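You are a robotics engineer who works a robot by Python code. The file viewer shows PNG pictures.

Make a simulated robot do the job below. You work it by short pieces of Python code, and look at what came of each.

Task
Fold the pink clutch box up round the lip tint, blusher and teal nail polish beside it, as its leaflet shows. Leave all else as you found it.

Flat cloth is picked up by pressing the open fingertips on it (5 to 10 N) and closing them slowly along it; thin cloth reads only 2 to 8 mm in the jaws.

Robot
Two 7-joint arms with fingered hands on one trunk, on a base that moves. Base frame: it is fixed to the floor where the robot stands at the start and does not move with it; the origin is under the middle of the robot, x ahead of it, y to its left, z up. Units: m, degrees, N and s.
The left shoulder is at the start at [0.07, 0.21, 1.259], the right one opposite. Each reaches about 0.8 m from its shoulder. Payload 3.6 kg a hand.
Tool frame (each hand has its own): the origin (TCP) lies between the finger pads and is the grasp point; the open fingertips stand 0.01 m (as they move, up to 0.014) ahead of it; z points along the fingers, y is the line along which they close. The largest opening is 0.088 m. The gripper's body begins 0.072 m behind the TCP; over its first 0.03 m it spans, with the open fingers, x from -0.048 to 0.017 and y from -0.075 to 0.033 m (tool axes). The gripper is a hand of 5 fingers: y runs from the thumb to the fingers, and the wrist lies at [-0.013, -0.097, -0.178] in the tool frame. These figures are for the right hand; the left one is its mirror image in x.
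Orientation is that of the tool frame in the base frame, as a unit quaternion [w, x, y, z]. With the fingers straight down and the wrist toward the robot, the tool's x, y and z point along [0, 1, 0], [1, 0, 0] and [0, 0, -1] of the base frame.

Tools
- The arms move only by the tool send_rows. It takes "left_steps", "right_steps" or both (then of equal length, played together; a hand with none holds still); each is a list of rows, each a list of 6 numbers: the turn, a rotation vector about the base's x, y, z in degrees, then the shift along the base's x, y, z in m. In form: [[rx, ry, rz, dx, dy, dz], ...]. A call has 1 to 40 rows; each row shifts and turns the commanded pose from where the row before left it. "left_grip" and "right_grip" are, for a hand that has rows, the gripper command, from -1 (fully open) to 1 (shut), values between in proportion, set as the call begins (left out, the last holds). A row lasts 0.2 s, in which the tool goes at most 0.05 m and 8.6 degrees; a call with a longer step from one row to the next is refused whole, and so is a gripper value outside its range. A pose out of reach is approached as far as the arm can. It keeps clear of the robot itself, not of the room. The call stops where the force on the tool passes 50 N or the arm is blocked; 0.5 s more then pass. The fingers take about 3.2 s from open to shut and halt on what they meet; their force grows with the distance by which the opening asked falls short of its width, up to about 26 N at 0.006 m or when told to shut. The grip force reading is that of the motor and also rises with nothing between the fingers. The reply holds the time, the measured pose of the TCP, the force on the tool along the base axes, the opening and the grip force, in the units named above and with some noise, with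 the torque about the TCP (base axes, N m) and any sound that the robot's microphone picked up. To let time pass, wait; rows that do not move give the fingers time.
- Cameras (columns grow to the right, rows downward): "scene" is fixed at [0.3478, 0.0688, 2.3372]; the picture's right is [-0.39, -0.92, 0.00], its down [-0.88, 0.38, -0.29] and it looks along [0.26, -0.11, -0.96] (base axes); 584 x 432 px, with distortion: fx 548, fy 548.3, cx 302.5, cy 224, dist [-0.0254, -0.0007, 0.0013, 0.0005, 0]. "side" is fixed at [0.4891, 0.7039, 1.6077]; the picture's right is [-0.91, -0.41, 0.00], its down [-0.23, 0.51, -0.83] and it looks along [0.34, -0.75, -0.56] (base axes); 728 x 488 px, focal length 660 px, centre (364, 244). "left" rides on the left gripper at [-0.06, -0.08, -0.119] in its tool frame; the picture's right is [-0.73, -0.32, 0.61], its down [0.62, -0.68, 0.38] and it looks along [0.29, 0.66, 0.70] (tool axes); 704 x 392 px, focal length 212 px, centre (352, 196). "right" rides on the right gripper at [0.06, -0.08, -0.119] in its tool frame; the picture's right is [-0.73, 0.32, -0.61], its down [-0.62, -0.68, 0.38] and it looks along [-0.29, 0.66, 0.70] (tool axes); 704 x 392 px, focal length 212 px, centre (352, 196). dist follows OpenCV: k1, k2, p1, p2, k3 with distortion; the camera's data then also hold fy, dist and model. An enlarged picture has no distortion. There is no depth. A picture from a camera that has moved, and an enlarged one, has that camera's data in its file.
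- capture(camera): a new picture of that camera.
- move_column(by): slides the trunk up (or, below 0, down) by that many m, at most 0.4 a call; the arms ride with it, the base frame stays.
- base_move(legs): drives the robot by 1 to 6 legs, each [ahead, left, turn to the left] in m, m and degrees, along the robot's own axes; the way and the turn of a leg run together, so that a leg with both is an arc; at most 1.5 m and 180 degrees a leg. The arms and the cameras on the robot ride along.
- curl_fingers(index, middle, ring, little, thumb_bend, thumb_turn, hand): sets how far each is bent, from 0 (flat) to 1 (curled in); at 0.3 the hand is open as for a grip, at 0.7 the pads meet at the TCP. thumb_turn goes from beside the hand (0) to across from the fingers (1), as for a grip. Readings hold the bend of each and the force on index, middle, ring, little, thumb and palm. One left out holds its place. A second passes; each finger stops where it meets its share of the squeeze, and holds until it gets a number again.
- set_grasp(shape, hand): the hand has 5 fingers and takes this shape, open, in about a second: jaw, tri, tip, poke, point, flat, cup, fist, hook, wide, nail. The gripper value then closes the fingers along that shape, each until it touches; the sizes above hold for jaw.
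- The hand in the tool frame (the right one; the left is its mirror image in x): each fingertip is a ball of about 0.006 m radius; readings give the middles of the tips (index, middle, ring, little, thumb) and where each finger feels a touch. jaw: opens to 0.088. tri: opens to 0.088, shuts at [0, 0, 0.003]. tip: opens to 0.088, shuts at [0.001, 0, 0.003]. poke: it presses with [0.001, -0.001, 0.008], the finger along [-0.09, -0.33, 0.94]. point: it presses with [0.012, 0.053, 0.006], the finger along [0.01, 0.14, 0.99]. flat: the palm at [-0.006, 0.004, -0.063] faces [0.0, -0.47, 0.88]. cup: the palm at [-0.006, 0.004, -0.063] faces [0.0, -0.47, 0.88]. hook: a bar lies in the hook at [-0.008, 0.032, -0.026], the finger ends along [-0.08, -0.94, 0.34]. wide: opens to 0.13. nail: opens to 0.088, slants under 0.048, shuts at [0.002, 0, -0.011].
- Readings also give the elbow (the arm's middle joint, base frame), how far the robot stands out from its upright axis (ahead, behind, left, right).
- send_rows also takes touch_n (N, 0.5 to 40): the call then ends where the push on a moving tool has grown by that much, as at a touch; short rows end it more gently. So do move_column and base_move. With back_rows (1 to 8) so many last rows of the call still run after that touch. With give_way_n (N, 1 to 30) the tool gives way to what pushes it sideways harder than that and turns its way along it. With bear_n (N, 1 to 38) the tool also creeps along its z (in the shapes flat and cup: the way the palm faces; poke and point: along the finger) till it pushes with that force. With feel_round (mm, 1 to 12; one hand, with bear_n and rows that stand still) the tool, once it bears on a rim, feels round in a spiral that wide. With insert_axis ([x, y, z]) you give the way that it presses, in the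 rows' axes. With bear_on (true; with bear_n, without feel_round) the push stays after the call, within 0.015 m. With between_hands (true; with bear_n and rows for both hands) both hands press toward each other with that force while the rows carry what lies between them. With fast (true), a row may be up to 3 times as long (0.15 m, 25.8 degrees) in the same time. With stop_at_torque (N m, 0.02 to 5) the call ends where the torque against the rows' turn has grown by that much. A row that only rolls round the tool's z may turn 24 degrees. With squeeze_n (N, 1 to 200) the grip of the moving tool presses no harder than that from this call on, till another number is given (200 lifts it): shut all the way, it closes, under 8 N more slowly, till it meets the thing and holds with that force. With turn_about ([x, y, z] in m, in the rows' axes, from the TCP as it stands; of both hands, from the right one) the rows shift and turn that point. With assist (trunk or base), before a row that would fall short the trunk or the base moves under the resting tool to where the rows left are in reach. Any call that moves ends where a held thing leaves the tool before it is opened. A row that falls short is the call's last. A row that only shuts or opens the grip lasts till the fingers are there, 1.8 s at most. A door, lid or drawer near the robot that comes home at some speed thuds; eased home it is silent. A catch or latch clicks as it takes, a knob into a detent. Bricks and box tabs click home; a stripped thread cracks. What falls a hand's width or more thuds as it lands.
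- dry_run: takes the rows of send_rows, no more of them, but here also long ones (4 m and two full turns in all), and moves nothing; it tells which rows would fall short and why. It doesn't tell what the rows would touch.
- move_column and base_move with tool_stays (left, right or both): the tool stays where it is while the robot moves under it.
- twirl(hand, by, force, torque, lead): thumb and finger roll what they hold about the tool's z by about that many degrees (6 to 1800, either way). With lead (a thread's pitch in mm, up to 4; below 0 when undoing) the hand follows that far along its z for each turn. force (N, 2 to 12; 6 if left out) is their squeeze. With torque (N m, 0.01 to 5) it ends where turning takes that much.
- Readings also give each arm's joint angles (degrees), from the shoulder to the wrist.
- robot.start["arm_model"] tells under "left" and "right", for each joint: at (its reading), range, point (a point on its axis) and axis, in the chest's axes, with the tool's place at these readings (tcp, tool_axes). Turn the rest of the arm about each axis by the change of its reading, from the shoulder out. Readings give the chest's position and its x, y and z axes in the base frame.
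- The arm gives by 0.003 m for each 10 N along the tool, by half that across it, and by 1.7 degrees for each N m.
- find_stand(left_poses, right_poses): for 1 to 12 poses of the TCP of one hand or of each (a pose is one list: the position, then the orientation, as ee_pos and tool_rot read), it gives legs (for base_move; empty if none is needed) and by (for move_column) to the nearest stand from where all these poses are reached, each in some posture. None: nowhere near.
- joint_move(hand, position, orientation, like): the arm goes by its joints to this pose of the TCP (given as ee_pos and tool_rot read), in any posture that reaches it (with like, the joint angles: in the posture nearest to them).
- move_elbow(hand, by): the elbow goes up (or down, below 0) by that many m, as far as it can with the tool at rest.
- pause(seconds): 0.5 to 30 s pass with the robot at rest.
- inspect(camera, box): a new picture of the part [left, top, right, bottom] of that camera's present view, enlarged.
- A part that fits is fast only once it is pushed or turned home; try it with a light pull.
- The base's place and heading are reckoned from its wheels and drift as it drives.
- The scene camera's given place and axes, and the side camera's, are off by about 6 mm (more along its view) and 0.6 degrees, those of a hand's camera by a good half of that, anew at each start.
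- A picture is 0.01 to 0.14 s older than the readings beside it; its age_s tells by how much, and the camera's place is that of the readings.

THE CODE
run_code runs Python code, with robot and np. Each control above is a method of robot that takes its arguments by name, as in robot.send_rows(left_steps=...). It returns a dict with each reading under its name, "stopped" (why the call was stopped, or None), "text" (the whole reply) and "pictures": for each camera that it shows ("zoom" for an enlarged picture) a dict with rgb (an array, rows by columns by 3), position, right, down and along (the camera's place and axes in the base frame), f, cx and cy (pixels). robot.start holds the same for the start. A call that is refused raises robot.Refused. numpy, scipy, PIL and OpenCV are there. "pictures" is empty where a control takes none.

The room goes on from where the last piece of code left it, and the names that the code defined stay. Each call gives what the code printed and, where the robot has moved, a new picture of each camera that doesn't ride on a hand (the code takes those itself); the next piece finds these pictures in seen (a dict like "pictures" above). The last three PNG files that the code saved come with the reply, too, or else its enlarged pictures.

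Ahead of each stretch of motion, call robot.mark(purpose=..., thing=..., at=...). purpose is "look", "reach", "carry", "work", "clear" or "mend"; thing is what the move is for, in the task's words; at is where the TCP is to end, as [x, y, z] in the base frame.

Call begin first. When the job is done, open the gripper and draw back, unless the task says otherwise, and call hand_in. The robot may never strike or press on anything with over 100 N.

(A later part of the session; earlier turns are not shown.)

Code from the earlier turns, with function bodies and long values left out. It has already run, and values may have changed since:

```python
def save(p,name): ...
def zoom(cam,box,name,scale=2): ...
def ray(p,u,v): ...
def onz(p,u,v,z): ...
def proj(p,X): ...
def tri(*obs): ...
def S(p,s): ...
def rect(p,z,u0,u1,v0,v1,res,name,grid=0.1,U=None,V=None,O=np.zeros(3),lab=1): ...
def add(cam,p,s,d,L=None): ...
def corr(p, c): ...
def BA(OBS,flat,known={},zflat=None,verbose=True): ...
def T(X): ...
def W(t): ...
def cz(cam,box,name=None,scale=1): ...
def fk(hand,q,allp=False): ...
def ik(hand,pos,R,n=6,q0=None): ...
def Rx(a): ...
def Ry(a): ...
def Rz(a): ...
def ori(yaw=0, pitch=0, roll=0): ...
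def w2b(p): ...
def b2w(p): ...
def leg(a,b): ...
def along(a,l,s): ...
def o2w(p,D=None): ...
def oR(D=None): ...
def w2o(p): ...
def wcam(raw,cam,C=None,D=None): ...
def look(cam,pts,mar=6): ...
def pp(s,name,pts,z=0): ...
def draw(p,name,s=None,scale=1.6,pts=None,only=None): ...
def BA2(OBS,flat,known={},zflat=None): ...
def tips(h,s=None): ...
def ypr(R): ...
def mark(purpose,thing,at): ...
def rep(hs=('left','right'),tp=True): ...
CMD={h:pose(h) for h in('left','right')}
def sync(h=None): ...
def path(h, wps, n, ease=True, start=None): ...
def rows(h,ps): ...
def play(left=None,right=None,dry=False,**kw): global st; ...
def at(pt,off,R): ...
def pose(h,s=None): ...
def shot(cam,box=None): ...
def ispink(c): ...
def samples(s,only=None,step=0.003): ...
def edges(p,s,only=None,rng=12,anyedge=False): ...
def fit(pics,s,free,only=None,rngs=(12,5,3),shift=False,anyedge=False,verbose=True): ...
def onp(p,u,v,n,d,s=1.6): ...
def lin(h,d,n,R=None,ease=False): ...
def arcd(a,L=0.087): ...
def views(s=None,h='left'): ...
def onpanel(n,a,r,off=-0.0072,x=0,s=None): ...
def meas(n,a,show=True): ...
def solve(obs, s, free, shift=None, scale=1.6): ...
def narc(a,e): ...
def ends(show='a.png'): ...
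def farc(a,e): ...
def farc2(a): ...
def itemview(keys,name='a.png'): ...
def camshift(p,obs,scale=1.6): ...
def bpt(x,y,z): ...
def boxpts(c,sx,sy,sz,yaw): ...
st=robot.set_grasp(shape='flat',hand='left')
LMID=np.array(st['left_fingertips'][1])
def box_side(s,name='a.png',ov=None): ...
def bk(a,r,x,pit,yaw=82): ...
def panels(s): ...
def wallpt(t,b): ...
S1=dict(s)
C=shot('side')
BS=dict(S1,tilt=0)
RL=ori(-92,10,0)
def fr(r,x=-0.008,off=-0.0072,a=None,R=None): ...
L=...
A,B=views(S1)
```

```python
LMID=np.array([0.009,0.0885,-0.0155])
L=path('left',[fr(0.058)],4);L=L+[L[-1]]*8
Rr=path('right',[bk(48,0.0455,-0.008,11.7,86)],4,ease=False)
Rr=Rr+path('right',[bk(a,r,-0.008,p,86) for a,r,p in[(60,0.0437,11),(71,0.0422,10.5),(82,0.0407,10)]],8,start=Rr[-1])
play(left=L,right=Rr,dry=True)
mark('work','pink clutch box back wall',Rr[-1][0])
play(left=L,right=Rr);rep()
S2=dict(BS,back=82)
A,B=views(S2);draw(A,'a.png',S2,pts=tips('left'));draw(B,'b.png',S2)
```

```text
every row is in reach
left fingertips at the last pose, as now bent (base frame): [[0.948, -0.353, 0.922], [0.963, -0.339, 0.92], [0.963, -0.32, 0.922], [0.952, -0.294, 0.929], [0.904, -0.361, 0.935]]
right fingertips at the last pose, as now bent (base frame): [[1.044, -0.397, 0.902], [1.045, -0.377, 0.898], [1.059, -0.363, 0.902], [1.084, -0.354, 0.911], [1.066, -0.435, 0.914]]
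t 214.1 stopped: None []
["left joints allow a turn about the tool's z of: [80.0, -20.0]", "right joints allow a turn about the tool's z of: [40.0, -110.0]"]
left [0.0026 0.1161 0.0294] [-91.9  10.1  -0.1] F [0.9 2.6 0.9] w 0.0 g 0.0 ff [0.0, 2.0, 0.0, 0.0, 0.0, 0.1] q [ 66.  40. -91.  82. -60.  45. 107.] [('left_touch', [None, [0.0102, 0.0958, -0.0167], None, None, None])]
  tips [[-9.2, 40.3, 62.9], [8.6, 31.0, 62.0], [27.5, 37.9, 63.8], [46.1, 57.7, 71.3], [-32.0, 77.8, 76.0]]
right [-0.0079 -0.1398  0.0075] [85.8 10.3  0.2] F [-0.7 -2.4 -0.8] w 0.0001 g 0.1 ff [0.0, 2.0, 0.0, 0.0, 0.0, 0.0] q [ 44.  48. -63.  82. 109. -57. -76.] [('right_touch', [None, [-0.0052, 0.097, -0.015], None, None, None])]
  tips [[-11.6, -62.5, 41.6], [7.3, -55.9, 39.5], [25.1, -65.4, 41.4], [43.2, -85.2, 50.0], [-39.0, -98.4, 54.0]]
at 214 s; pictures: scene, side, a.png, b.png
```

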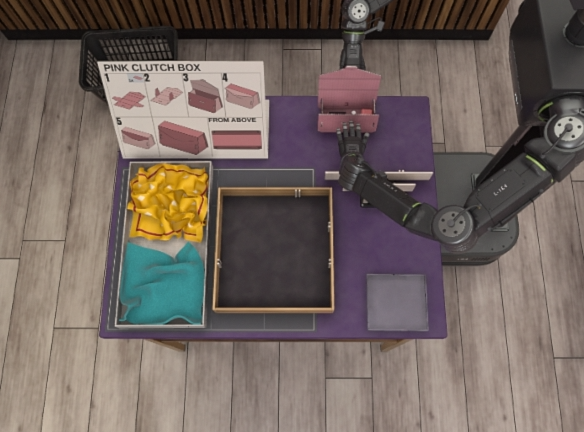

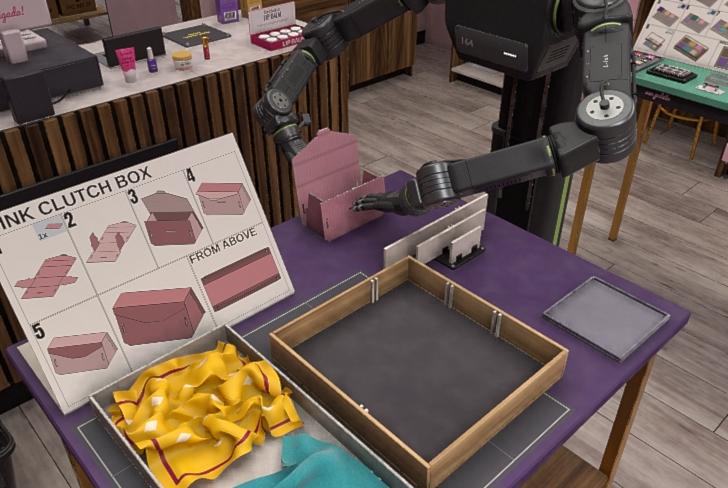

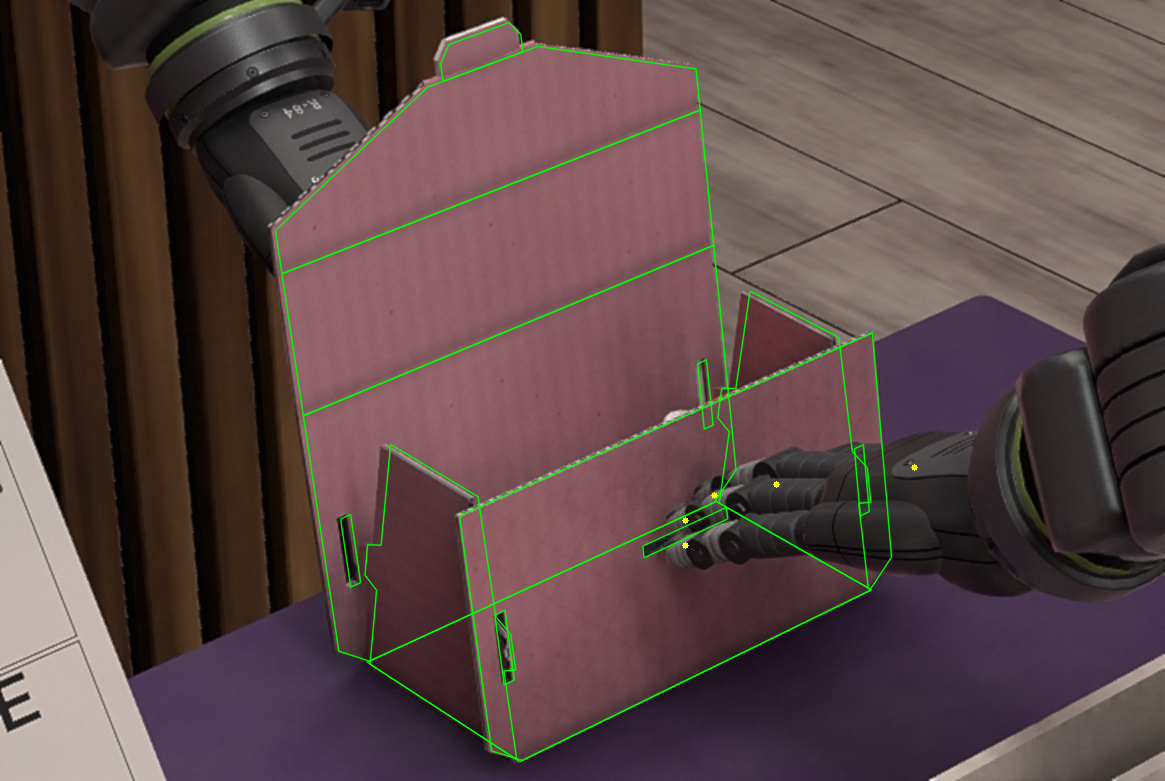

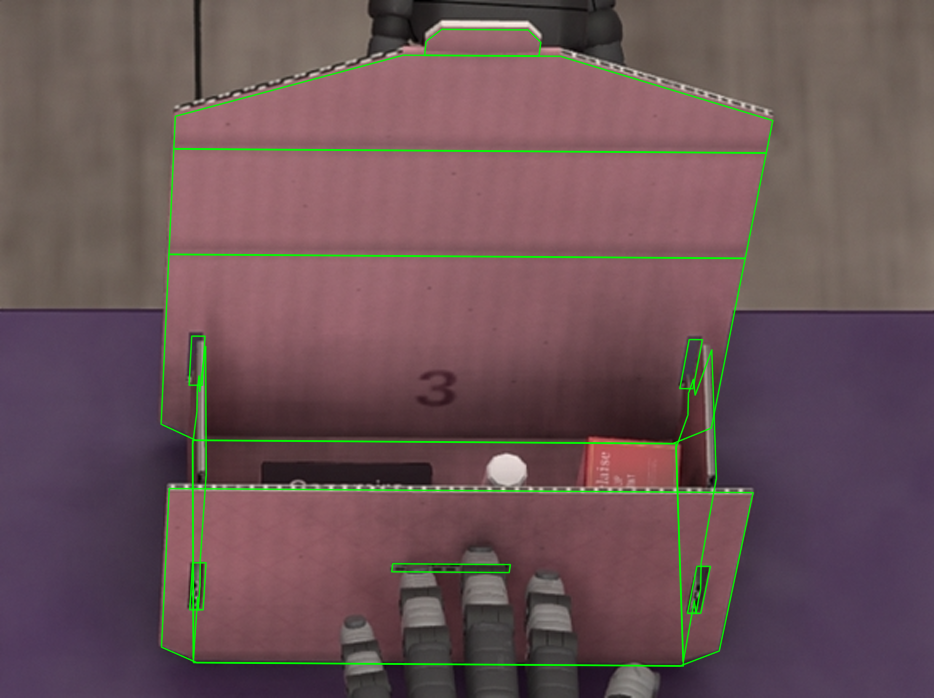

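```python
S2,_=fit([A,B],dict(S2,back=81),['x','y','yaw','back','front','far','near'])
Z1=look('scene',pp(S2,'back',[(0.095,0.0),(0.04,0.07),(0.095,0.07),(0.04,-0.03)]),2);draw(Z1,'a.png')
Z2=look('scene',pp(S2,'back',[(-0.095,0.0),(-0.04,0.07),(-0.095,0.07),(-0.04,-0.03)]),2);draw(Z2,'b.png')
Z3=shot('right');draw(Z3,'c.png')
def ray(p,u,v,z,scale=1.6):
    u=(u+.5)/scale-.5;v=(v+.5)/scale-.5
    d=np.array(p['along'])+np.array(p['right'])*(u-p['cx'])/p['f']+np.array(p['down'])*(v-p['cy'])/p['f']
    return p['position']+d*(z-p['position'][2])/d[2]
for z in(0.06,0.07,0.076):print(ray(B,590,438,z),ray(B,680,446,z),ray(B,506,470,z))
```

```text
n [194, 294] med 0.46 {'x': 0.0161, 'y': -0.0065, 'yaw': -1.481, 'back': 81.6451, 'front': 97.7221, 'far': 86.7503, 'near': 90.4335} shift []
[-0.0259 -0.011   0.06  ] [-0.0526 -0.0079  0.06  ] [-0.0004 -0.0008  0.06  ]
[-0.0246 -0.0055  0.07  ] [-0.0511 -0.0025  0.07  ] [0.0007 0.0046 0.07  ]
[-0.0238 -0.0022  0.076 ] [-0.0501  0.0008  0.076 ] [0.0014 0.0079 0.076 ]
at 214 s; pictures: a.png, b.png, c.png
```

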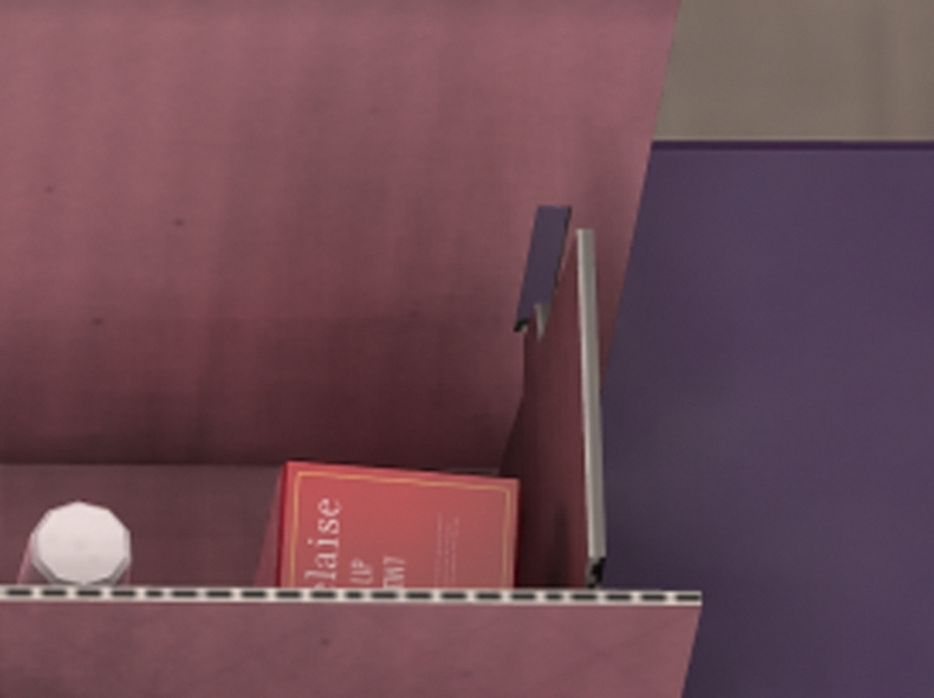

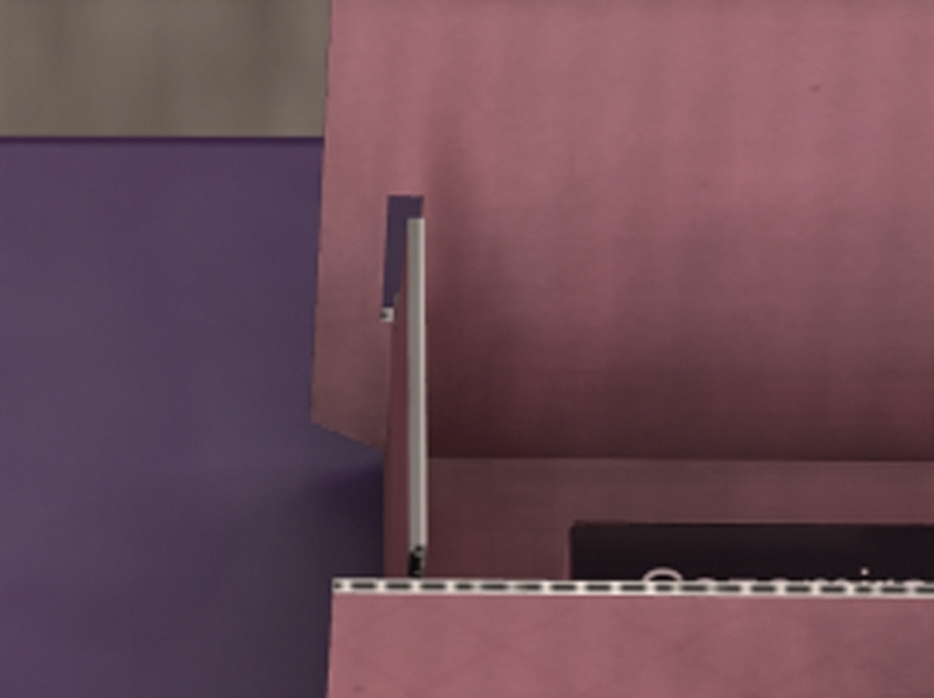

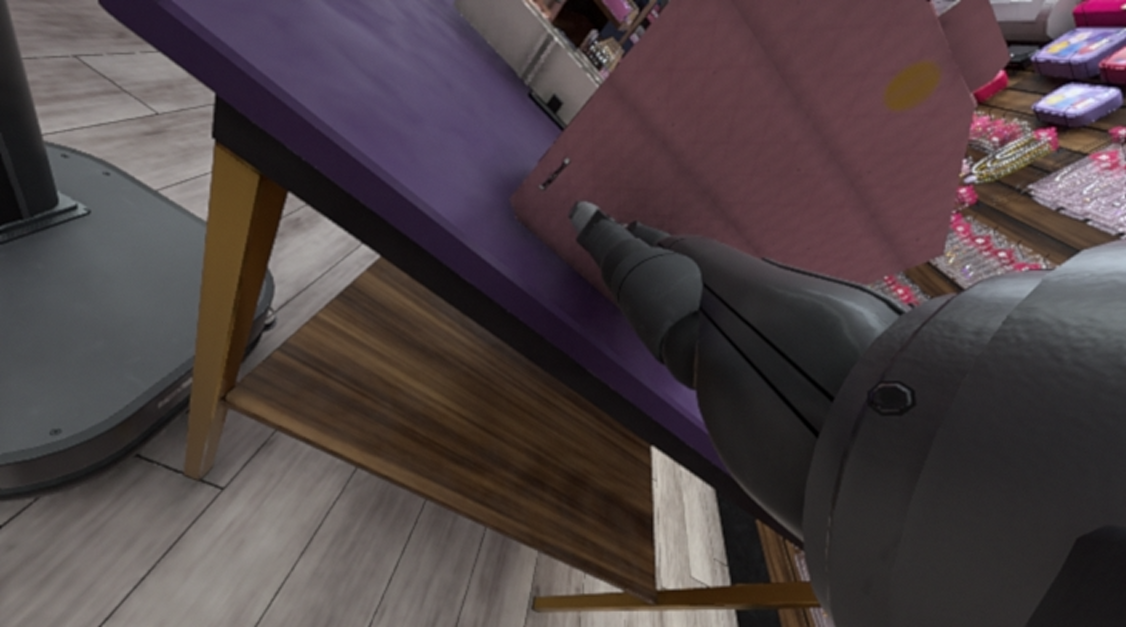

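```python
BS.update(x=S2['x'],y=S2['y'],yaw=S2['yaw'])
ex=Rz(BS['yaw'])@[1,0,0];ey=Rz(BS['yaw'])@[0,1,0]
Rr=lin('right',ey*0.0155,8)
mark('work','pink clutch box back wall',Rr[-1][0])
play(right=Rr,touch_n=4);rep()
S2=dict(BS,back=99)
A,B=views(S2);S2,_=fit([A,B],S2,['x','y','yaw','back','front'],rngs=(20,12,5,3));draw(A,'a.png',S2,pts=tips('left'));draw(B,'b.png',S2)
```

```text
t 216.2 stopped: stopped in row 8 (right hand): the force on the tool changed by as much as was asked; the commanded pose now lies on the row's line, as far along as the tool got [('heard', 'click, click')]
["right joints allow a turn about the tool's z of: [40.0, -110.0]", 'heard: click, click', "stopped in row 8 (right hand): the force on the tool changed by as much as was asked; the commanded pose now lies on the row's line, as far along as the tool got"]
left [0.0027 0.1166 0.0299] [-91.9  10.2  -0.1] F [-0.   0.6 -0.2] w 0.0 g 0.0 ff [0.0, 1.1, 0.1, 0.0, 0.1, 0.1] q [ 65.  40. -91.  82. -59.  45. 107.] [('left_touch', [None, [0.0102, 0.0958, -0.0153], None, None, None])]
  tips [[-9.1, 40.9, 63.6], [8.9, 32.3, 60.6], [27.5, 38.5, 64.5], [46.1, 58.2, 72.0], [-32.0, 78.3, 76.6]]
right [-0.0062 -0.1288  0.0083] [86.  10.3  0.3] F [ 0.4 -0.8 -0.8] w 0.0001 g 0.0 ff [0.0, 1.1, 0.0, 0.0, 0.1, 0.1] q [ 44.  47. -63.  83. 108. -56. -75.] [('right_touch', [None, [-0.006, 0.0978, -0.0191], None, None, None])]
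  tips [[-10.0, -51.5, 42.5], [9.6, -42.7, 43.9], [26.7, -54.3, 42.3], [44.9, -74.1, 50.8], [-37.3, -87.5, 54.9]]
n [132, 234] med 0.51 {'x': 0.0164, 'y': -0.005, 'yaw': -1.4684, 'back': 97.2999, 'front': 98.0848} shift []
at 216 s; pictures: scene, side, a.png, b.png
```

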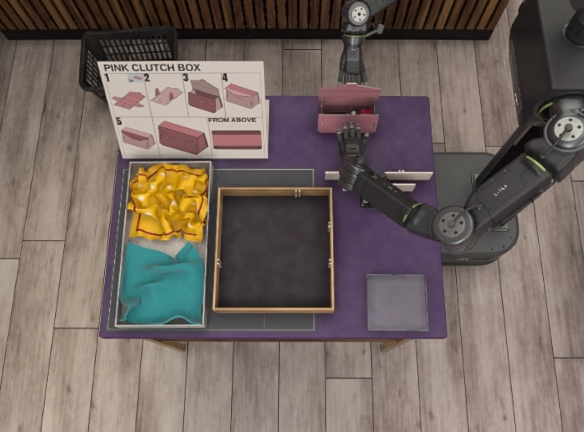

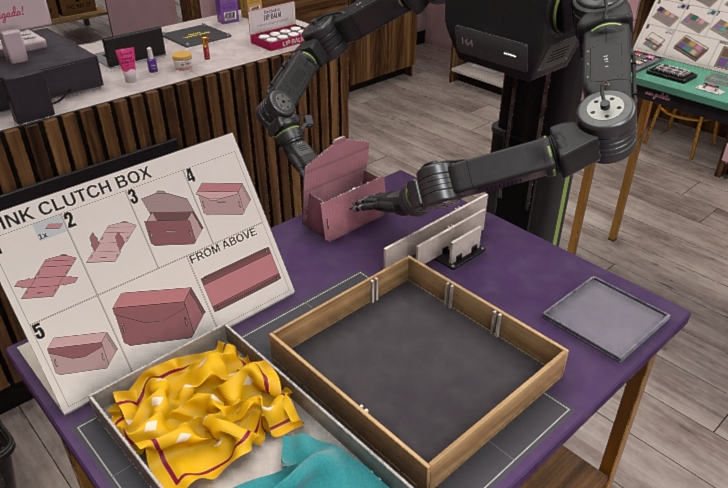

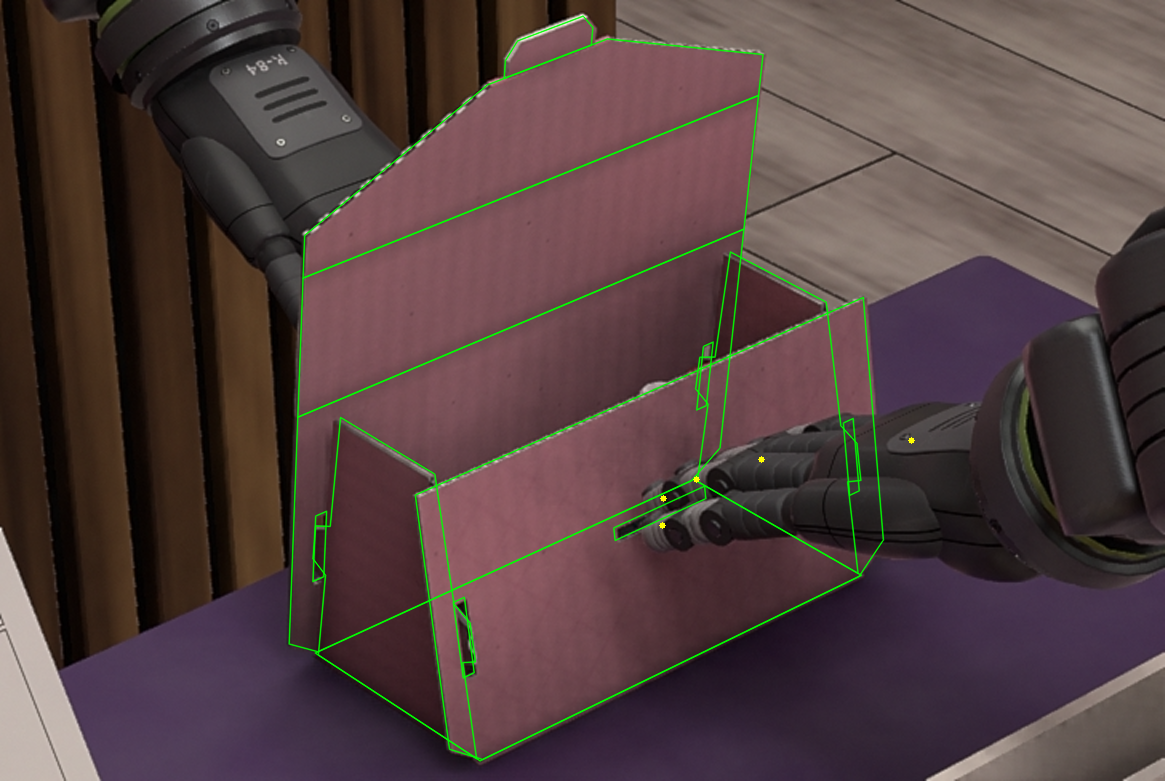

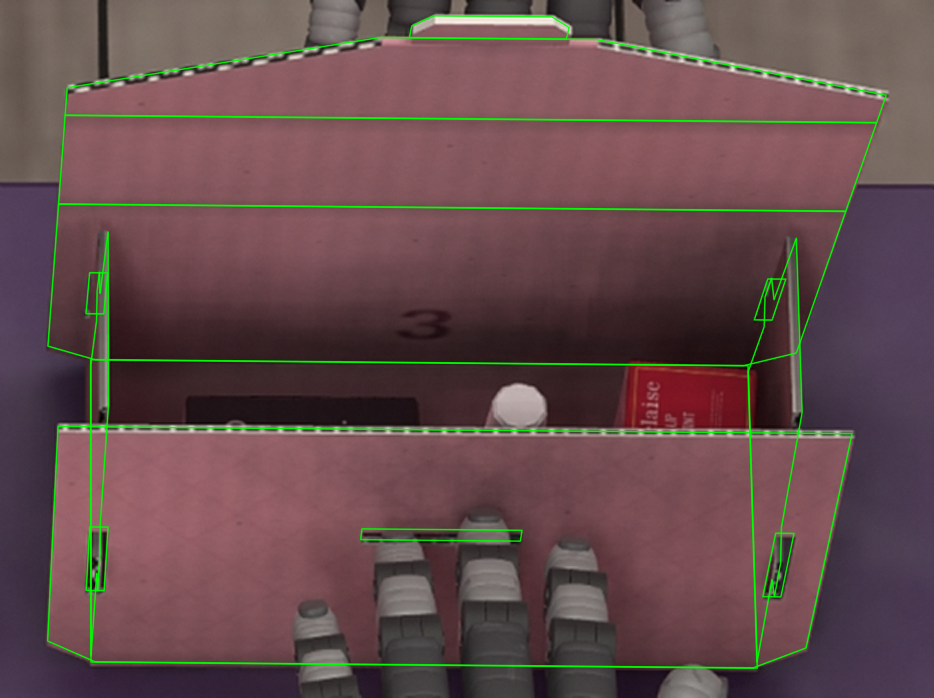

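```python
BS=dict(S2)
Z1=look('side',pp(BS,'flap',[(0.05,0.0),(-0.05,0.055),(0.05,0.055),(-0.05,-0.0)]),2);draw(Z1,'a.png')
Z2=shot('side',[0,280,230,400]);draw(Z2,'b.png')
print([ (j['range']) for j in robot.start['arm_model']['right']['joints']] if 'joints' in robot.start['arm_model']['right'] else robot.start['arm_model']['right'])
def FF(s):
    o,R,_,_=panels(s)['flap'];O=pp(s,'flap',[(0,0.0403)])[0]
    return O,R[:,2],R[:,1],Rz(s['yaw'])@[1,0,0]
O,yn,zn,xn=FF(BS);print(O,yn,zn,panels(BS)['tongue'][0])
YAW=90+BS['yaw']
Rr=path('right',[((0.006,-0.098,0.10),ori(87,40,0)),((0.016,-0.042,0.178),ori(YAW,68,0))],14)
Rr2=path('right',[((0.016,-0.02,0.178),ori(YAW,30,0)),((0.016,-0.02,0.172),ori(YAW,-4,0))],12,start=Rr[-1])
play(right=Rr+Rr2,dry=True)
RL2=ori(-91.5,25,0)
L=path('left',[at((0.010,0.044,0.075),LMID,ori(-92,12,0)),at((0.013,0.035,0.12),LMID,ori(-92,18,0)),at(O-0.011*zn+0.013*yn,LMID,RL2)],14)
play(left=L,right=Rr,dry=True)
```

```text
{'at': [-38.6, 50.91, 49.26, 144.06, 60.6, -80.9, 20.57], 'range': [[-66.0, 170.0], [-23.0, 147.0], [-147.0, 147.0], [2.0, 144.0], [-164.0, 164.0], [-81.0, 81.0], [-172.0, 172.0]], 'point': [[0.0675, -0.1405, 0.0005], [0.0675, -0.2085, 0.0006], [0.0314, -0.28, -0.0447], [-0.0273, -0.4607, -0.1489], [0.0642, -0.4527, -0.1159], [0.229, -0.3837, -0.0305], [0.2622, -0.3837, -0.0744]], 'axis': [[0.0, -1.0, 0.0014], [-0.7828, 0.0009, 0.6223], [-0.3924, -0.7768, -0.4925], [-0.2779, -0.4103, 0.8686], [0.8323, 0.3485, 0.431], [0.2814, -0.9356, 0.2132], [0.6031, -0.0004, -0.7976]], 'slides': [False, False, False, False, False, False, False], 'tcp': [0.3262, -0.3712, -0.2082], 'tool_axes': [[-0.0013, 1.0, -0.0014], [1.0, 0.0013, 0.0016], [0.0016, -0.0014, -1.0]]}
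[ 0.016  -0.0206  0.1761] [ 0.0254  0.9916 -0.1271] [0.0033 0.127  0.9919] [ 0.016  -0.0206  0.1761]
every row is in reach
right fingertips at the last pose, as now bent (base frame): [[0.934, -0.333, 1.045], [0.933, -0.311, 1.044], [0.948, -0.299, 1.045], [0.971, -0.287, 1.059], [0.955, -0.368, 1.066]]
every row is in reach
left fingertips at the last pose, as now bent (base frame): [[0.988, -0.36, 1.025], [1.003, -0.346, 1.024], [1.004, -0.327, 1.026], [0.991, -0.301, 1.027], [0.943, -0.367, 1.028]]
right fingertips at the last pose, as now bent (base frame): [[1.019, -0.369, 1.12], [1.023, -0.349, 1.129], [1.034, -0.335, 1.121], [1.058, -0.323, 1.11], [1.038, -0.403, 1.096]]
at 216 s; pictures: scene, side, a.png, b.png
```

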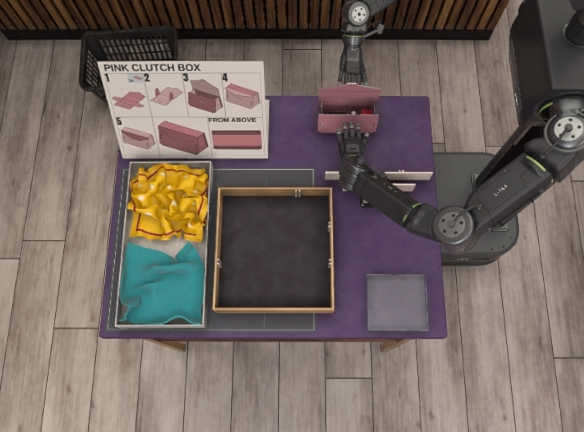

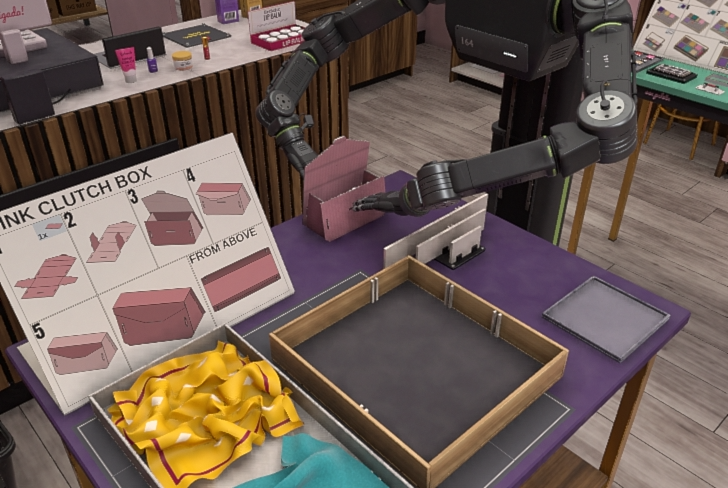

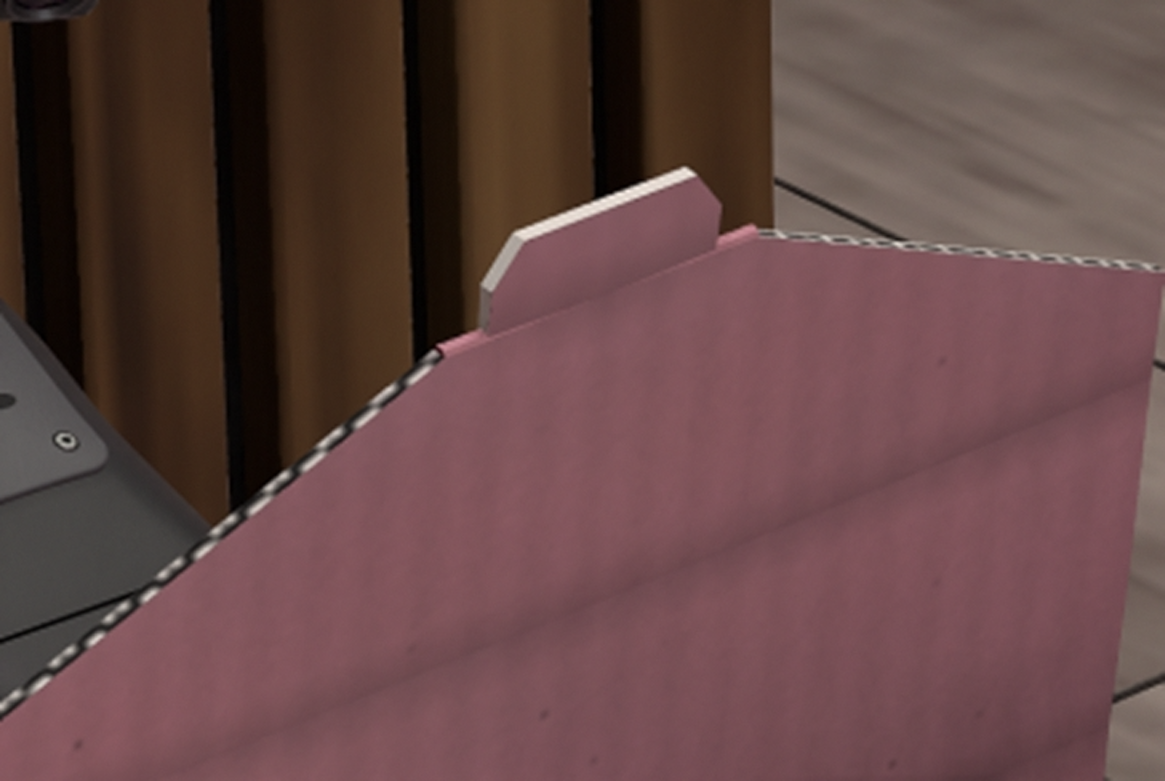

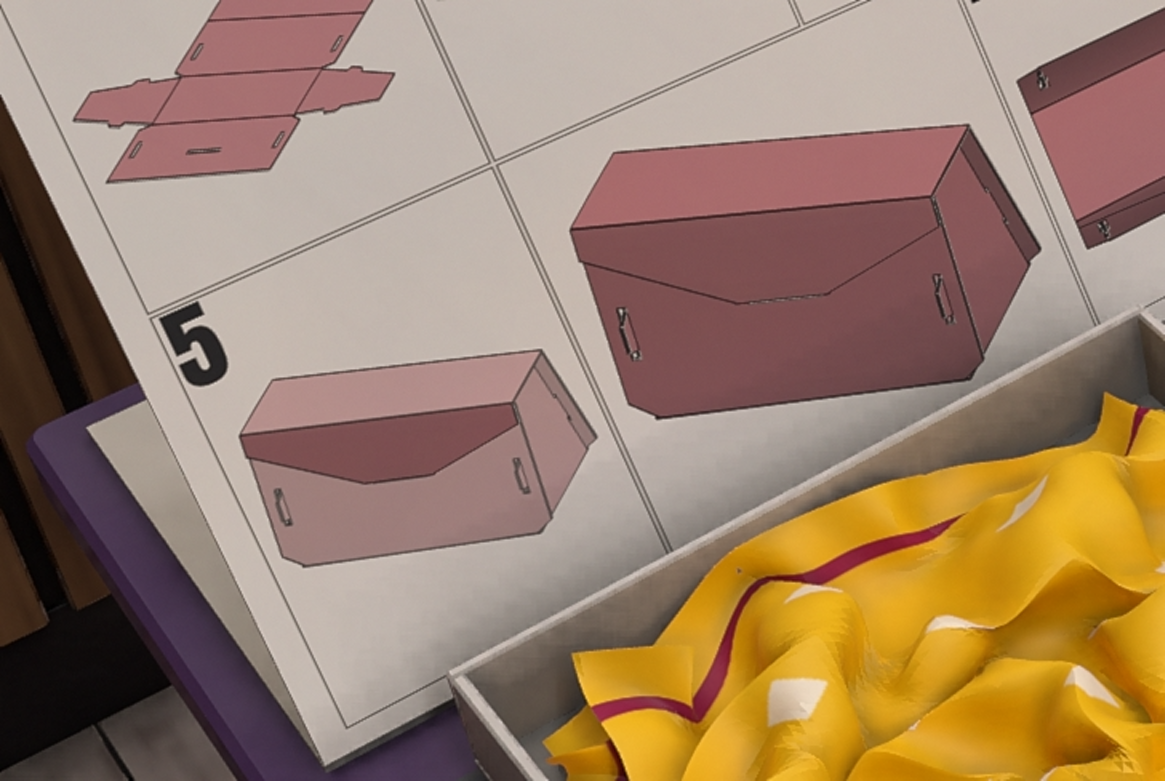

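```python
Z1=shot('side',[130,175,262,255]);draw(Z1,'a.png')
Z2=shot('side',[5,215,145,310]);draw(Z2,'b.png')
Z3=look('right',pp(BS,'flap',[(0.05,0.0),(-0.05,0.055),(0.05,0.055),(-0.05,-0.0)]),2);draw(Z3,'c.png')
```

```text
at 216 s; pictures: a.png, b.png, c.png
```

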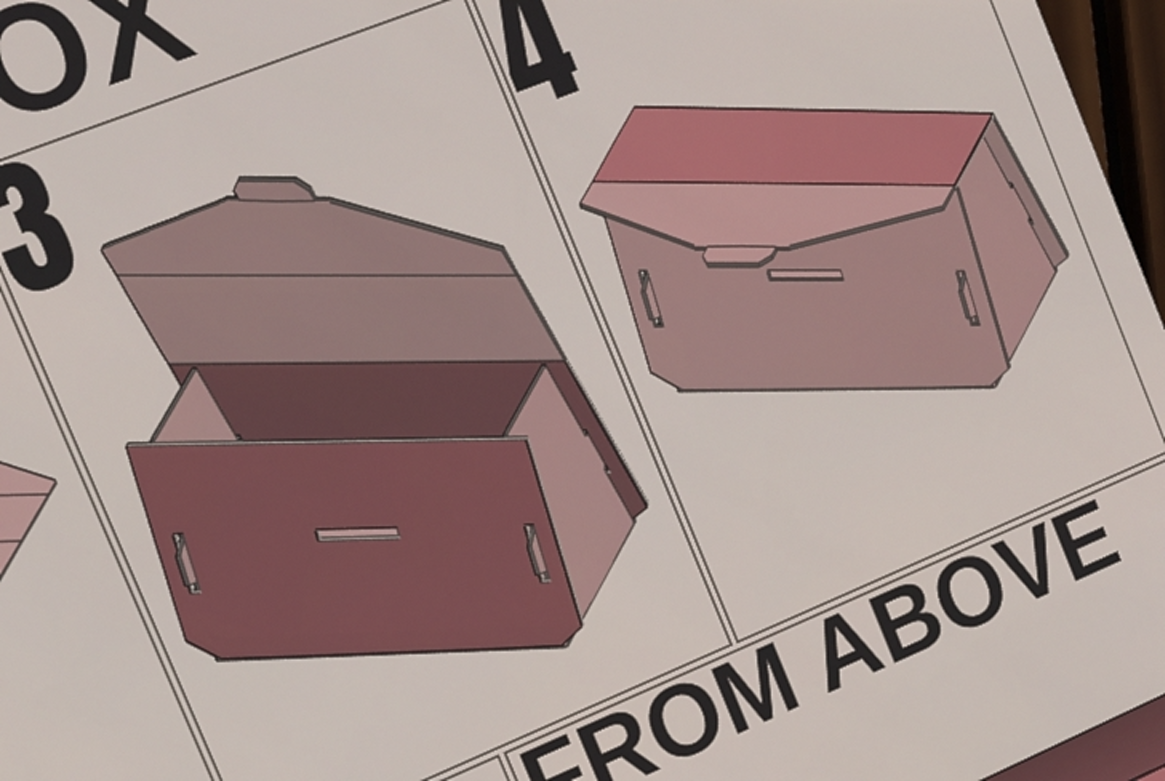

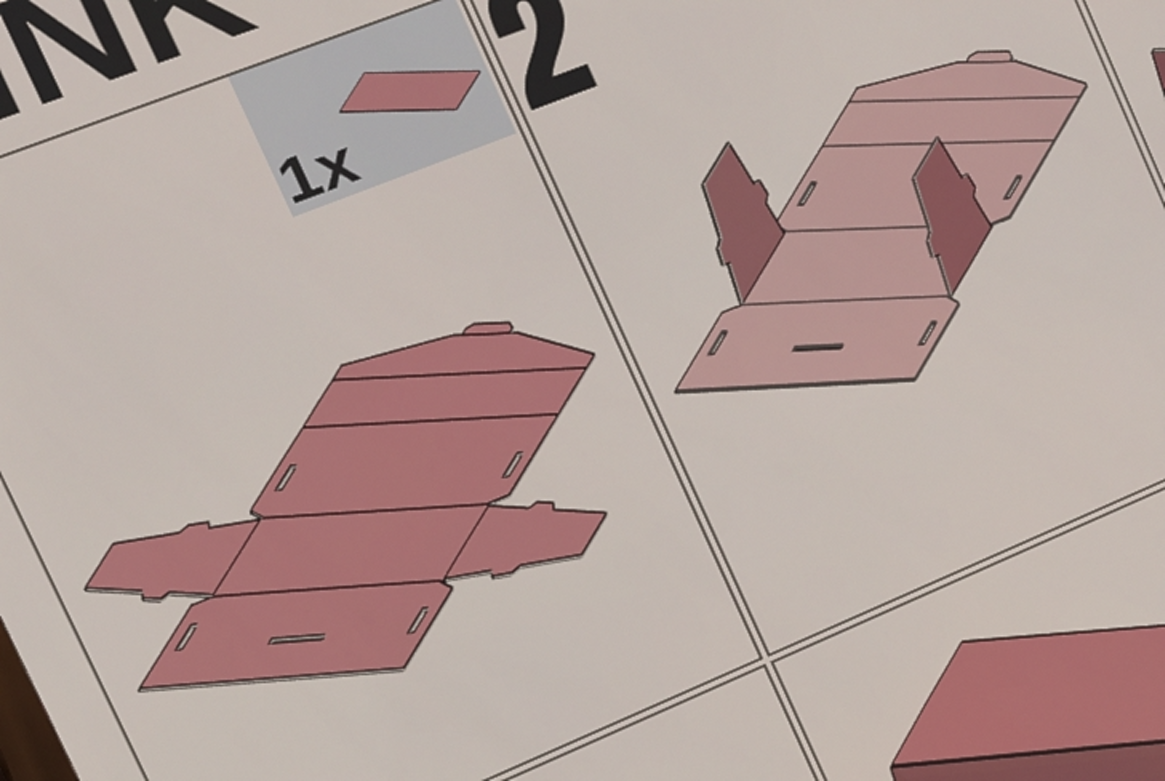

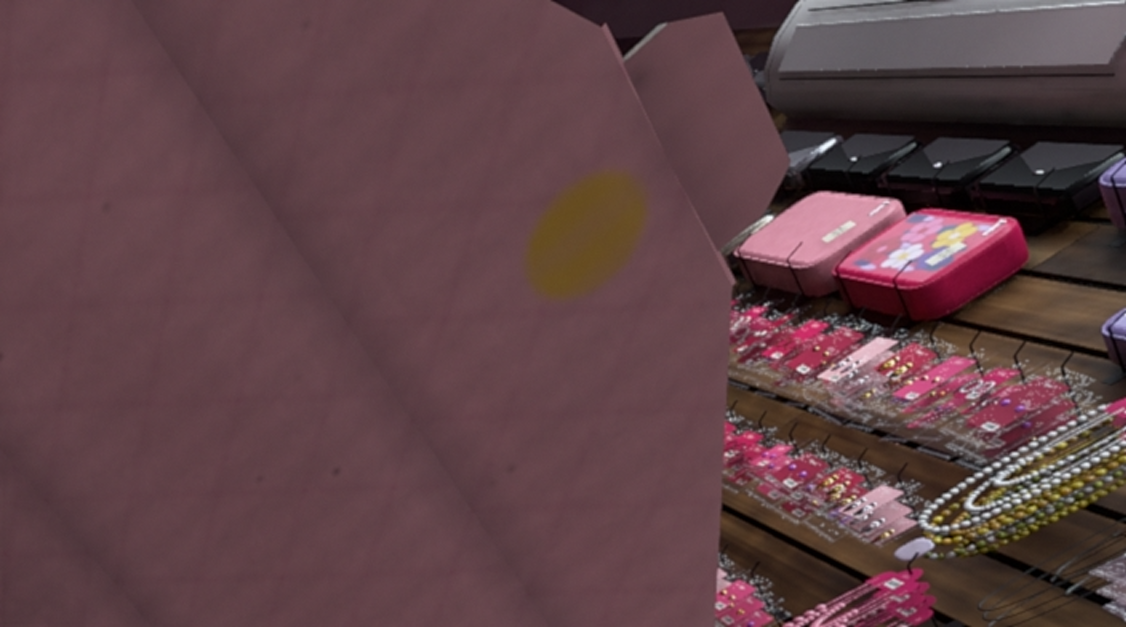

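```python
def tp_(a,r,pit,off,x=0.004,d=-0.0073):
    return at(onpanel('top',a,r,d,x),off,ori(YAW,pit,0))
RF=np.array([0,0.032,0.005])
P0=tp_(0,0.040,56,RF,d=-0.013)
mark('reach','pink clutch box top',P0[0])
st=robot.set_grasp(shape='jaw',hand='right');sync('right');rep(['right'])
Rr=path('right',[((0.003,-0.108,0.055),ori(87,30,0)),P0],9)
play(right=Rr,right_grip=-0.18);rep()
print(st['right_fingertips'])
A,B=views(BS);S3,_=fit([A,B],BS,['x','y','yaw','back','front']);draw(A,'a.png',S3,pts=tips('right'));draw(B,'b.png',S3,pts=tips('right'))
```

```text
t 217.1 stopped: None []
right [-0.0063 -0.1288  0.0084] [86.  10.3  0.3] F [ 0.1  0.2 -0.3] w 0.0835 g 0.1 ff [0.1, 0.0, 0.0, 0.0, 0.0, 0.0] q [ 44.  47. -63.  83. 108. -56. -75.] []
  tips [[-7.9, -80.1, 14.9], [6.6, -76.7, 14.9], [21.9, -75.1, 20.8], [33.4, -85.4, 34.9], [-17.4, -170.9, -2.8]]
t 219.4 stopped: None []
["right joints allow a turn about the tool's z of: [110.0, -20.0]"]
left [0.0015 0.1176 0.0286] [-91.9  10.1  -0. ] F [-0.3 -0.   0.2] w 0.0 g 0.1 ff [0.0, 0.0, 0.0, 0.1, 0.0, 0.1] q [ 65.  40. -91.  82. -59.  45. 107.] []
  tips [[-10.3, 41.9, 62.1], [8.0, 34.4, 56.8], [26.3, 39.4, 63.1], [44.9, 59.2, 70.7], [-33.2, 79.3, 75.2]]
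right [ 0.011  -0.0598  0.1081] [88.1 56.  -0. ] F [ 0.5 -0.1 -0.2] w 0.0521 g 0.1 ff [0.1, 0.0, 0.0, 0.0, 0.0, 0.0] q [  34.   35.  -42.   69.  143.  -71. -101.] []
  tips [[6.1, -39.0, 132.1], [20.9, -40.5, 132.7], [33.9, -42.8, 135.6], [47.9, -51.2, 143.0], [10.0, -75.9, 78.4]]
[[0.0055, 0.0314, 0.0036], [-0.0093, 0.0313, 0.0025], [-0.0224, 0.0327, -0.0007], [-0.0366, 0.0344, -0.0114], [0.0004, -0.0337, 0.0032]]
n [130, 235] med 0.53 {'x': 0.0164, 'y': -0.0048, 'yaw': -1.4967, 'back': 97.2829, 'front': 98.0497} shift []
at 219 s; pictures: scene, side, a.png, b.png
```

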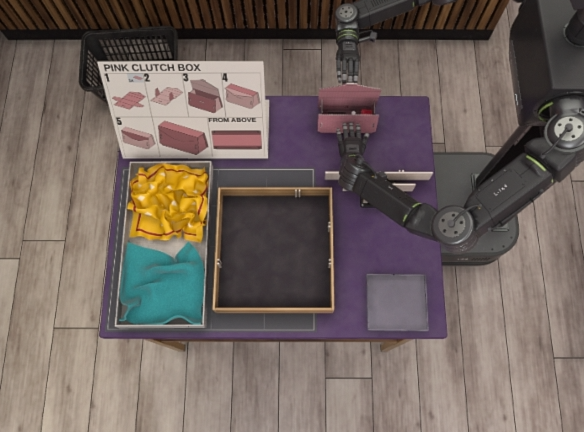

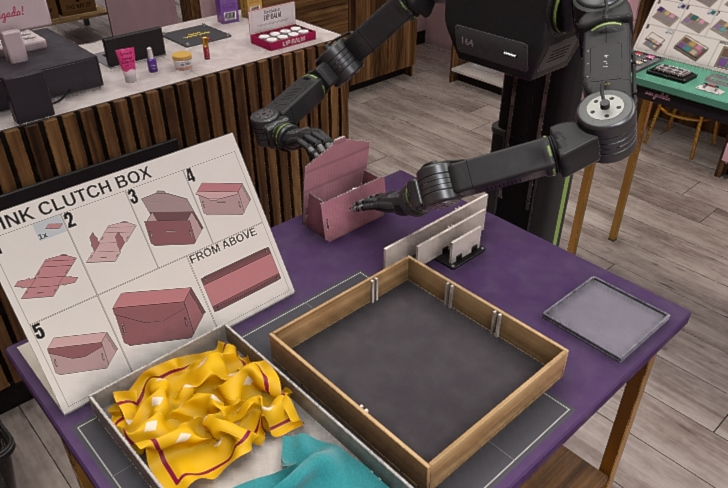

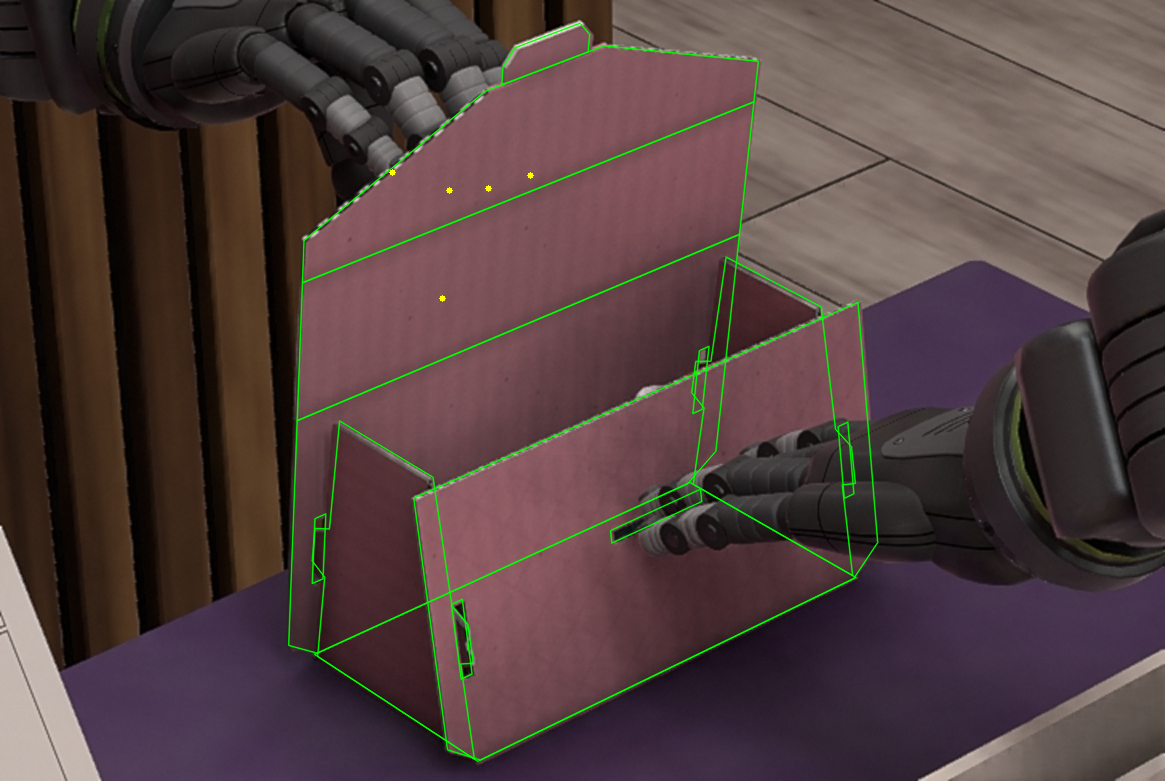

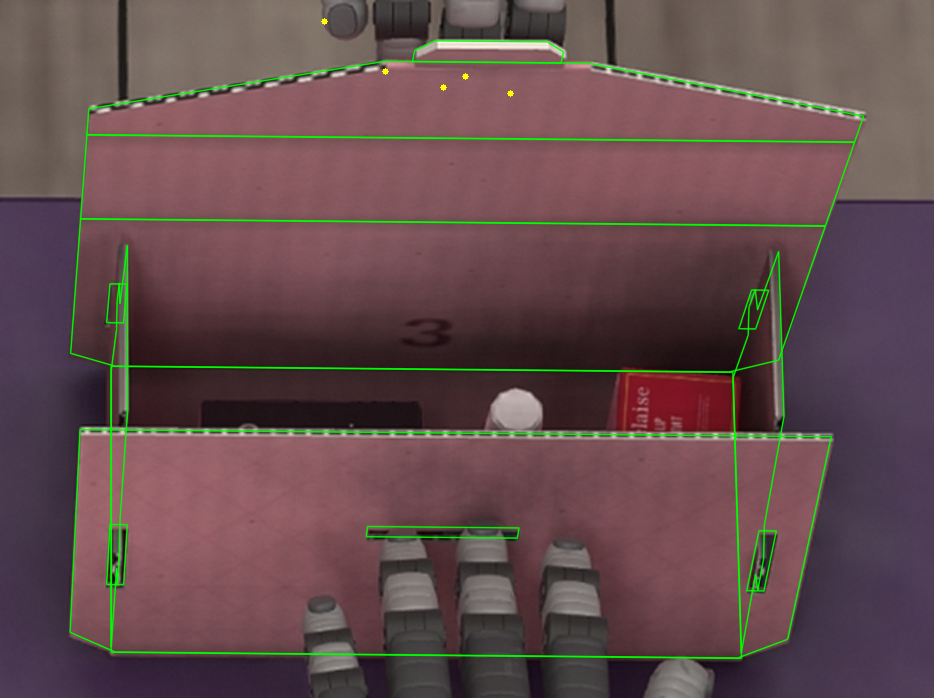

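```python
BS=dict(S3);sync('left')
RF=np.array([0,0.0315,0.003]);RT=np.array([0,-0.0337,0.003])
def loc(s,n,P):
    o,R,_,_=panels(s)[n];return (np.array(P)-o)@R
for pit in(42,44,46,48):
    p,R=tp_(78,0.032,pit,RF);print(pit,loc(BS,'back',p+R@RT))
W=[tp_(0,0.0395,56,RF)]+[tp_(a,0.0395-0.0075*a/78,56-11*a/78,RF) for a in(13,26,39,52,65,78)]
Rr=path('right',W,16);Rr+=[Rr[-1]]*3
RL3=ori(-91.5,-2,0)
S4=dict(BS,top=78)
Lend=at(pp(S4,'flap',[(0,0.036)],-0.014)[0],LMID,RL3)
L=[CMD['left']]*10+path('left',[at((0.011,0.078,0.068),LMID,ori(-92,7,0)),at((0.014,0.090,0.098),LMID,ori(-92,3,0)),at((0.016,0.076,0.118),LMID,ori(-91.5,0,0)),Lend],9)
for l,r in zip(L,Rr):
    c=loc(dict(BS,top=0),'top',r[0]+r[1]@RF);a=np.degrees(np.arctan2(c[2],c[1])+np.arcsin(0.0073/np.hypot(c[1],c[2])))
    print(round(a), (l[0]+l[1]@LMID).round(4), pp(dict(BS,top=a),'tongue',[(0,0.0107)])[0].round(4))
play(left=L,right=Rr,dry=True)
```

```text
42 [ 0.004   0.0539 -0.0127]
44 [ 0.004   0.0524 -0.011 ]
46 [ 0.004   0.051  -0.0092]
48 [ 0.004   0.0497 -0.0074]
-7 [0.0078 0.033  0.0594] [ 0.0157 -0.0312  0.1875]
-2 [0.0078 0.033  0.0594] [ 0.0159 -0.0232  0.1872]
3 [0.0078 0.033  0.0594] [ 0.0161 -0.0144  0.186 ]
8 [0.0078 0.033  0.0594] [ 0.0164 -0.0051  0.1839]
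14 [0.0078 0.033  0.0594] [0.0166 0.0043 0.1808]
21 [0.0078 0.033  0.0594] [0.0169 0.0144 0.1761]
27 [0.0078 0.033  0.0594] [0.0171 0.0241 0.1702]
34 [0.0078 0.033  0.0594] [0.0174 0.0334 0.163 ]
41 [0.0078 0.033  0.0594] [0.0176 0.0416 0.1548]
48 [0.0078 0.033  0.0594] [0.0178 0.0488 0.1458]
54 [0.0084 0.0454 0.0593] [0.0179 0.0545 0.1365]
60 [0.0094 0.0605 0.0612] [0.0181 0.059  0.127 ]
66 [0.0105 0.0743 0.0658] [0.0181 0.0622 0.1182]
71 [0.012  0.0836 0.0747] [0.0182 0.0643 0.1101]
75 [0.0136 0.0896 0.0923] [0.0182 0.0655 0.1032]
78 [0.0149 0.0863 0.1093] [0.0182 0.0662 0.0976]
78 [0.0161 0.0751 0.1178] [0.0182 0.0662 0.0976]
78 [0.017  0.0621 0.1151] [0.0182 0.0662 0.0976]
78 [0.0178 0.0501 0.1103] [0.0182 0.0662 0.0976]
every row is in reach
left fingertips at the last pose, as now bent (base frame): [[0.936, -0.337, 0.976], [0.949, -0.322, 0.968], [0.952, -0.304, 0.976], [0.942, -0.279, 0.986], [0.896, -0.346, 0.996]]
right fingertips at the last pose, as now bent (base frame): [[0.991, -0.356, 0.958], [0.998, -0.344, 0.958], [1.004, -0.331, 0.962], [1.016, -0.322, 0.971], [1.037, -0.37, 0.913]]
at 219 s; pictures: scene, side
```

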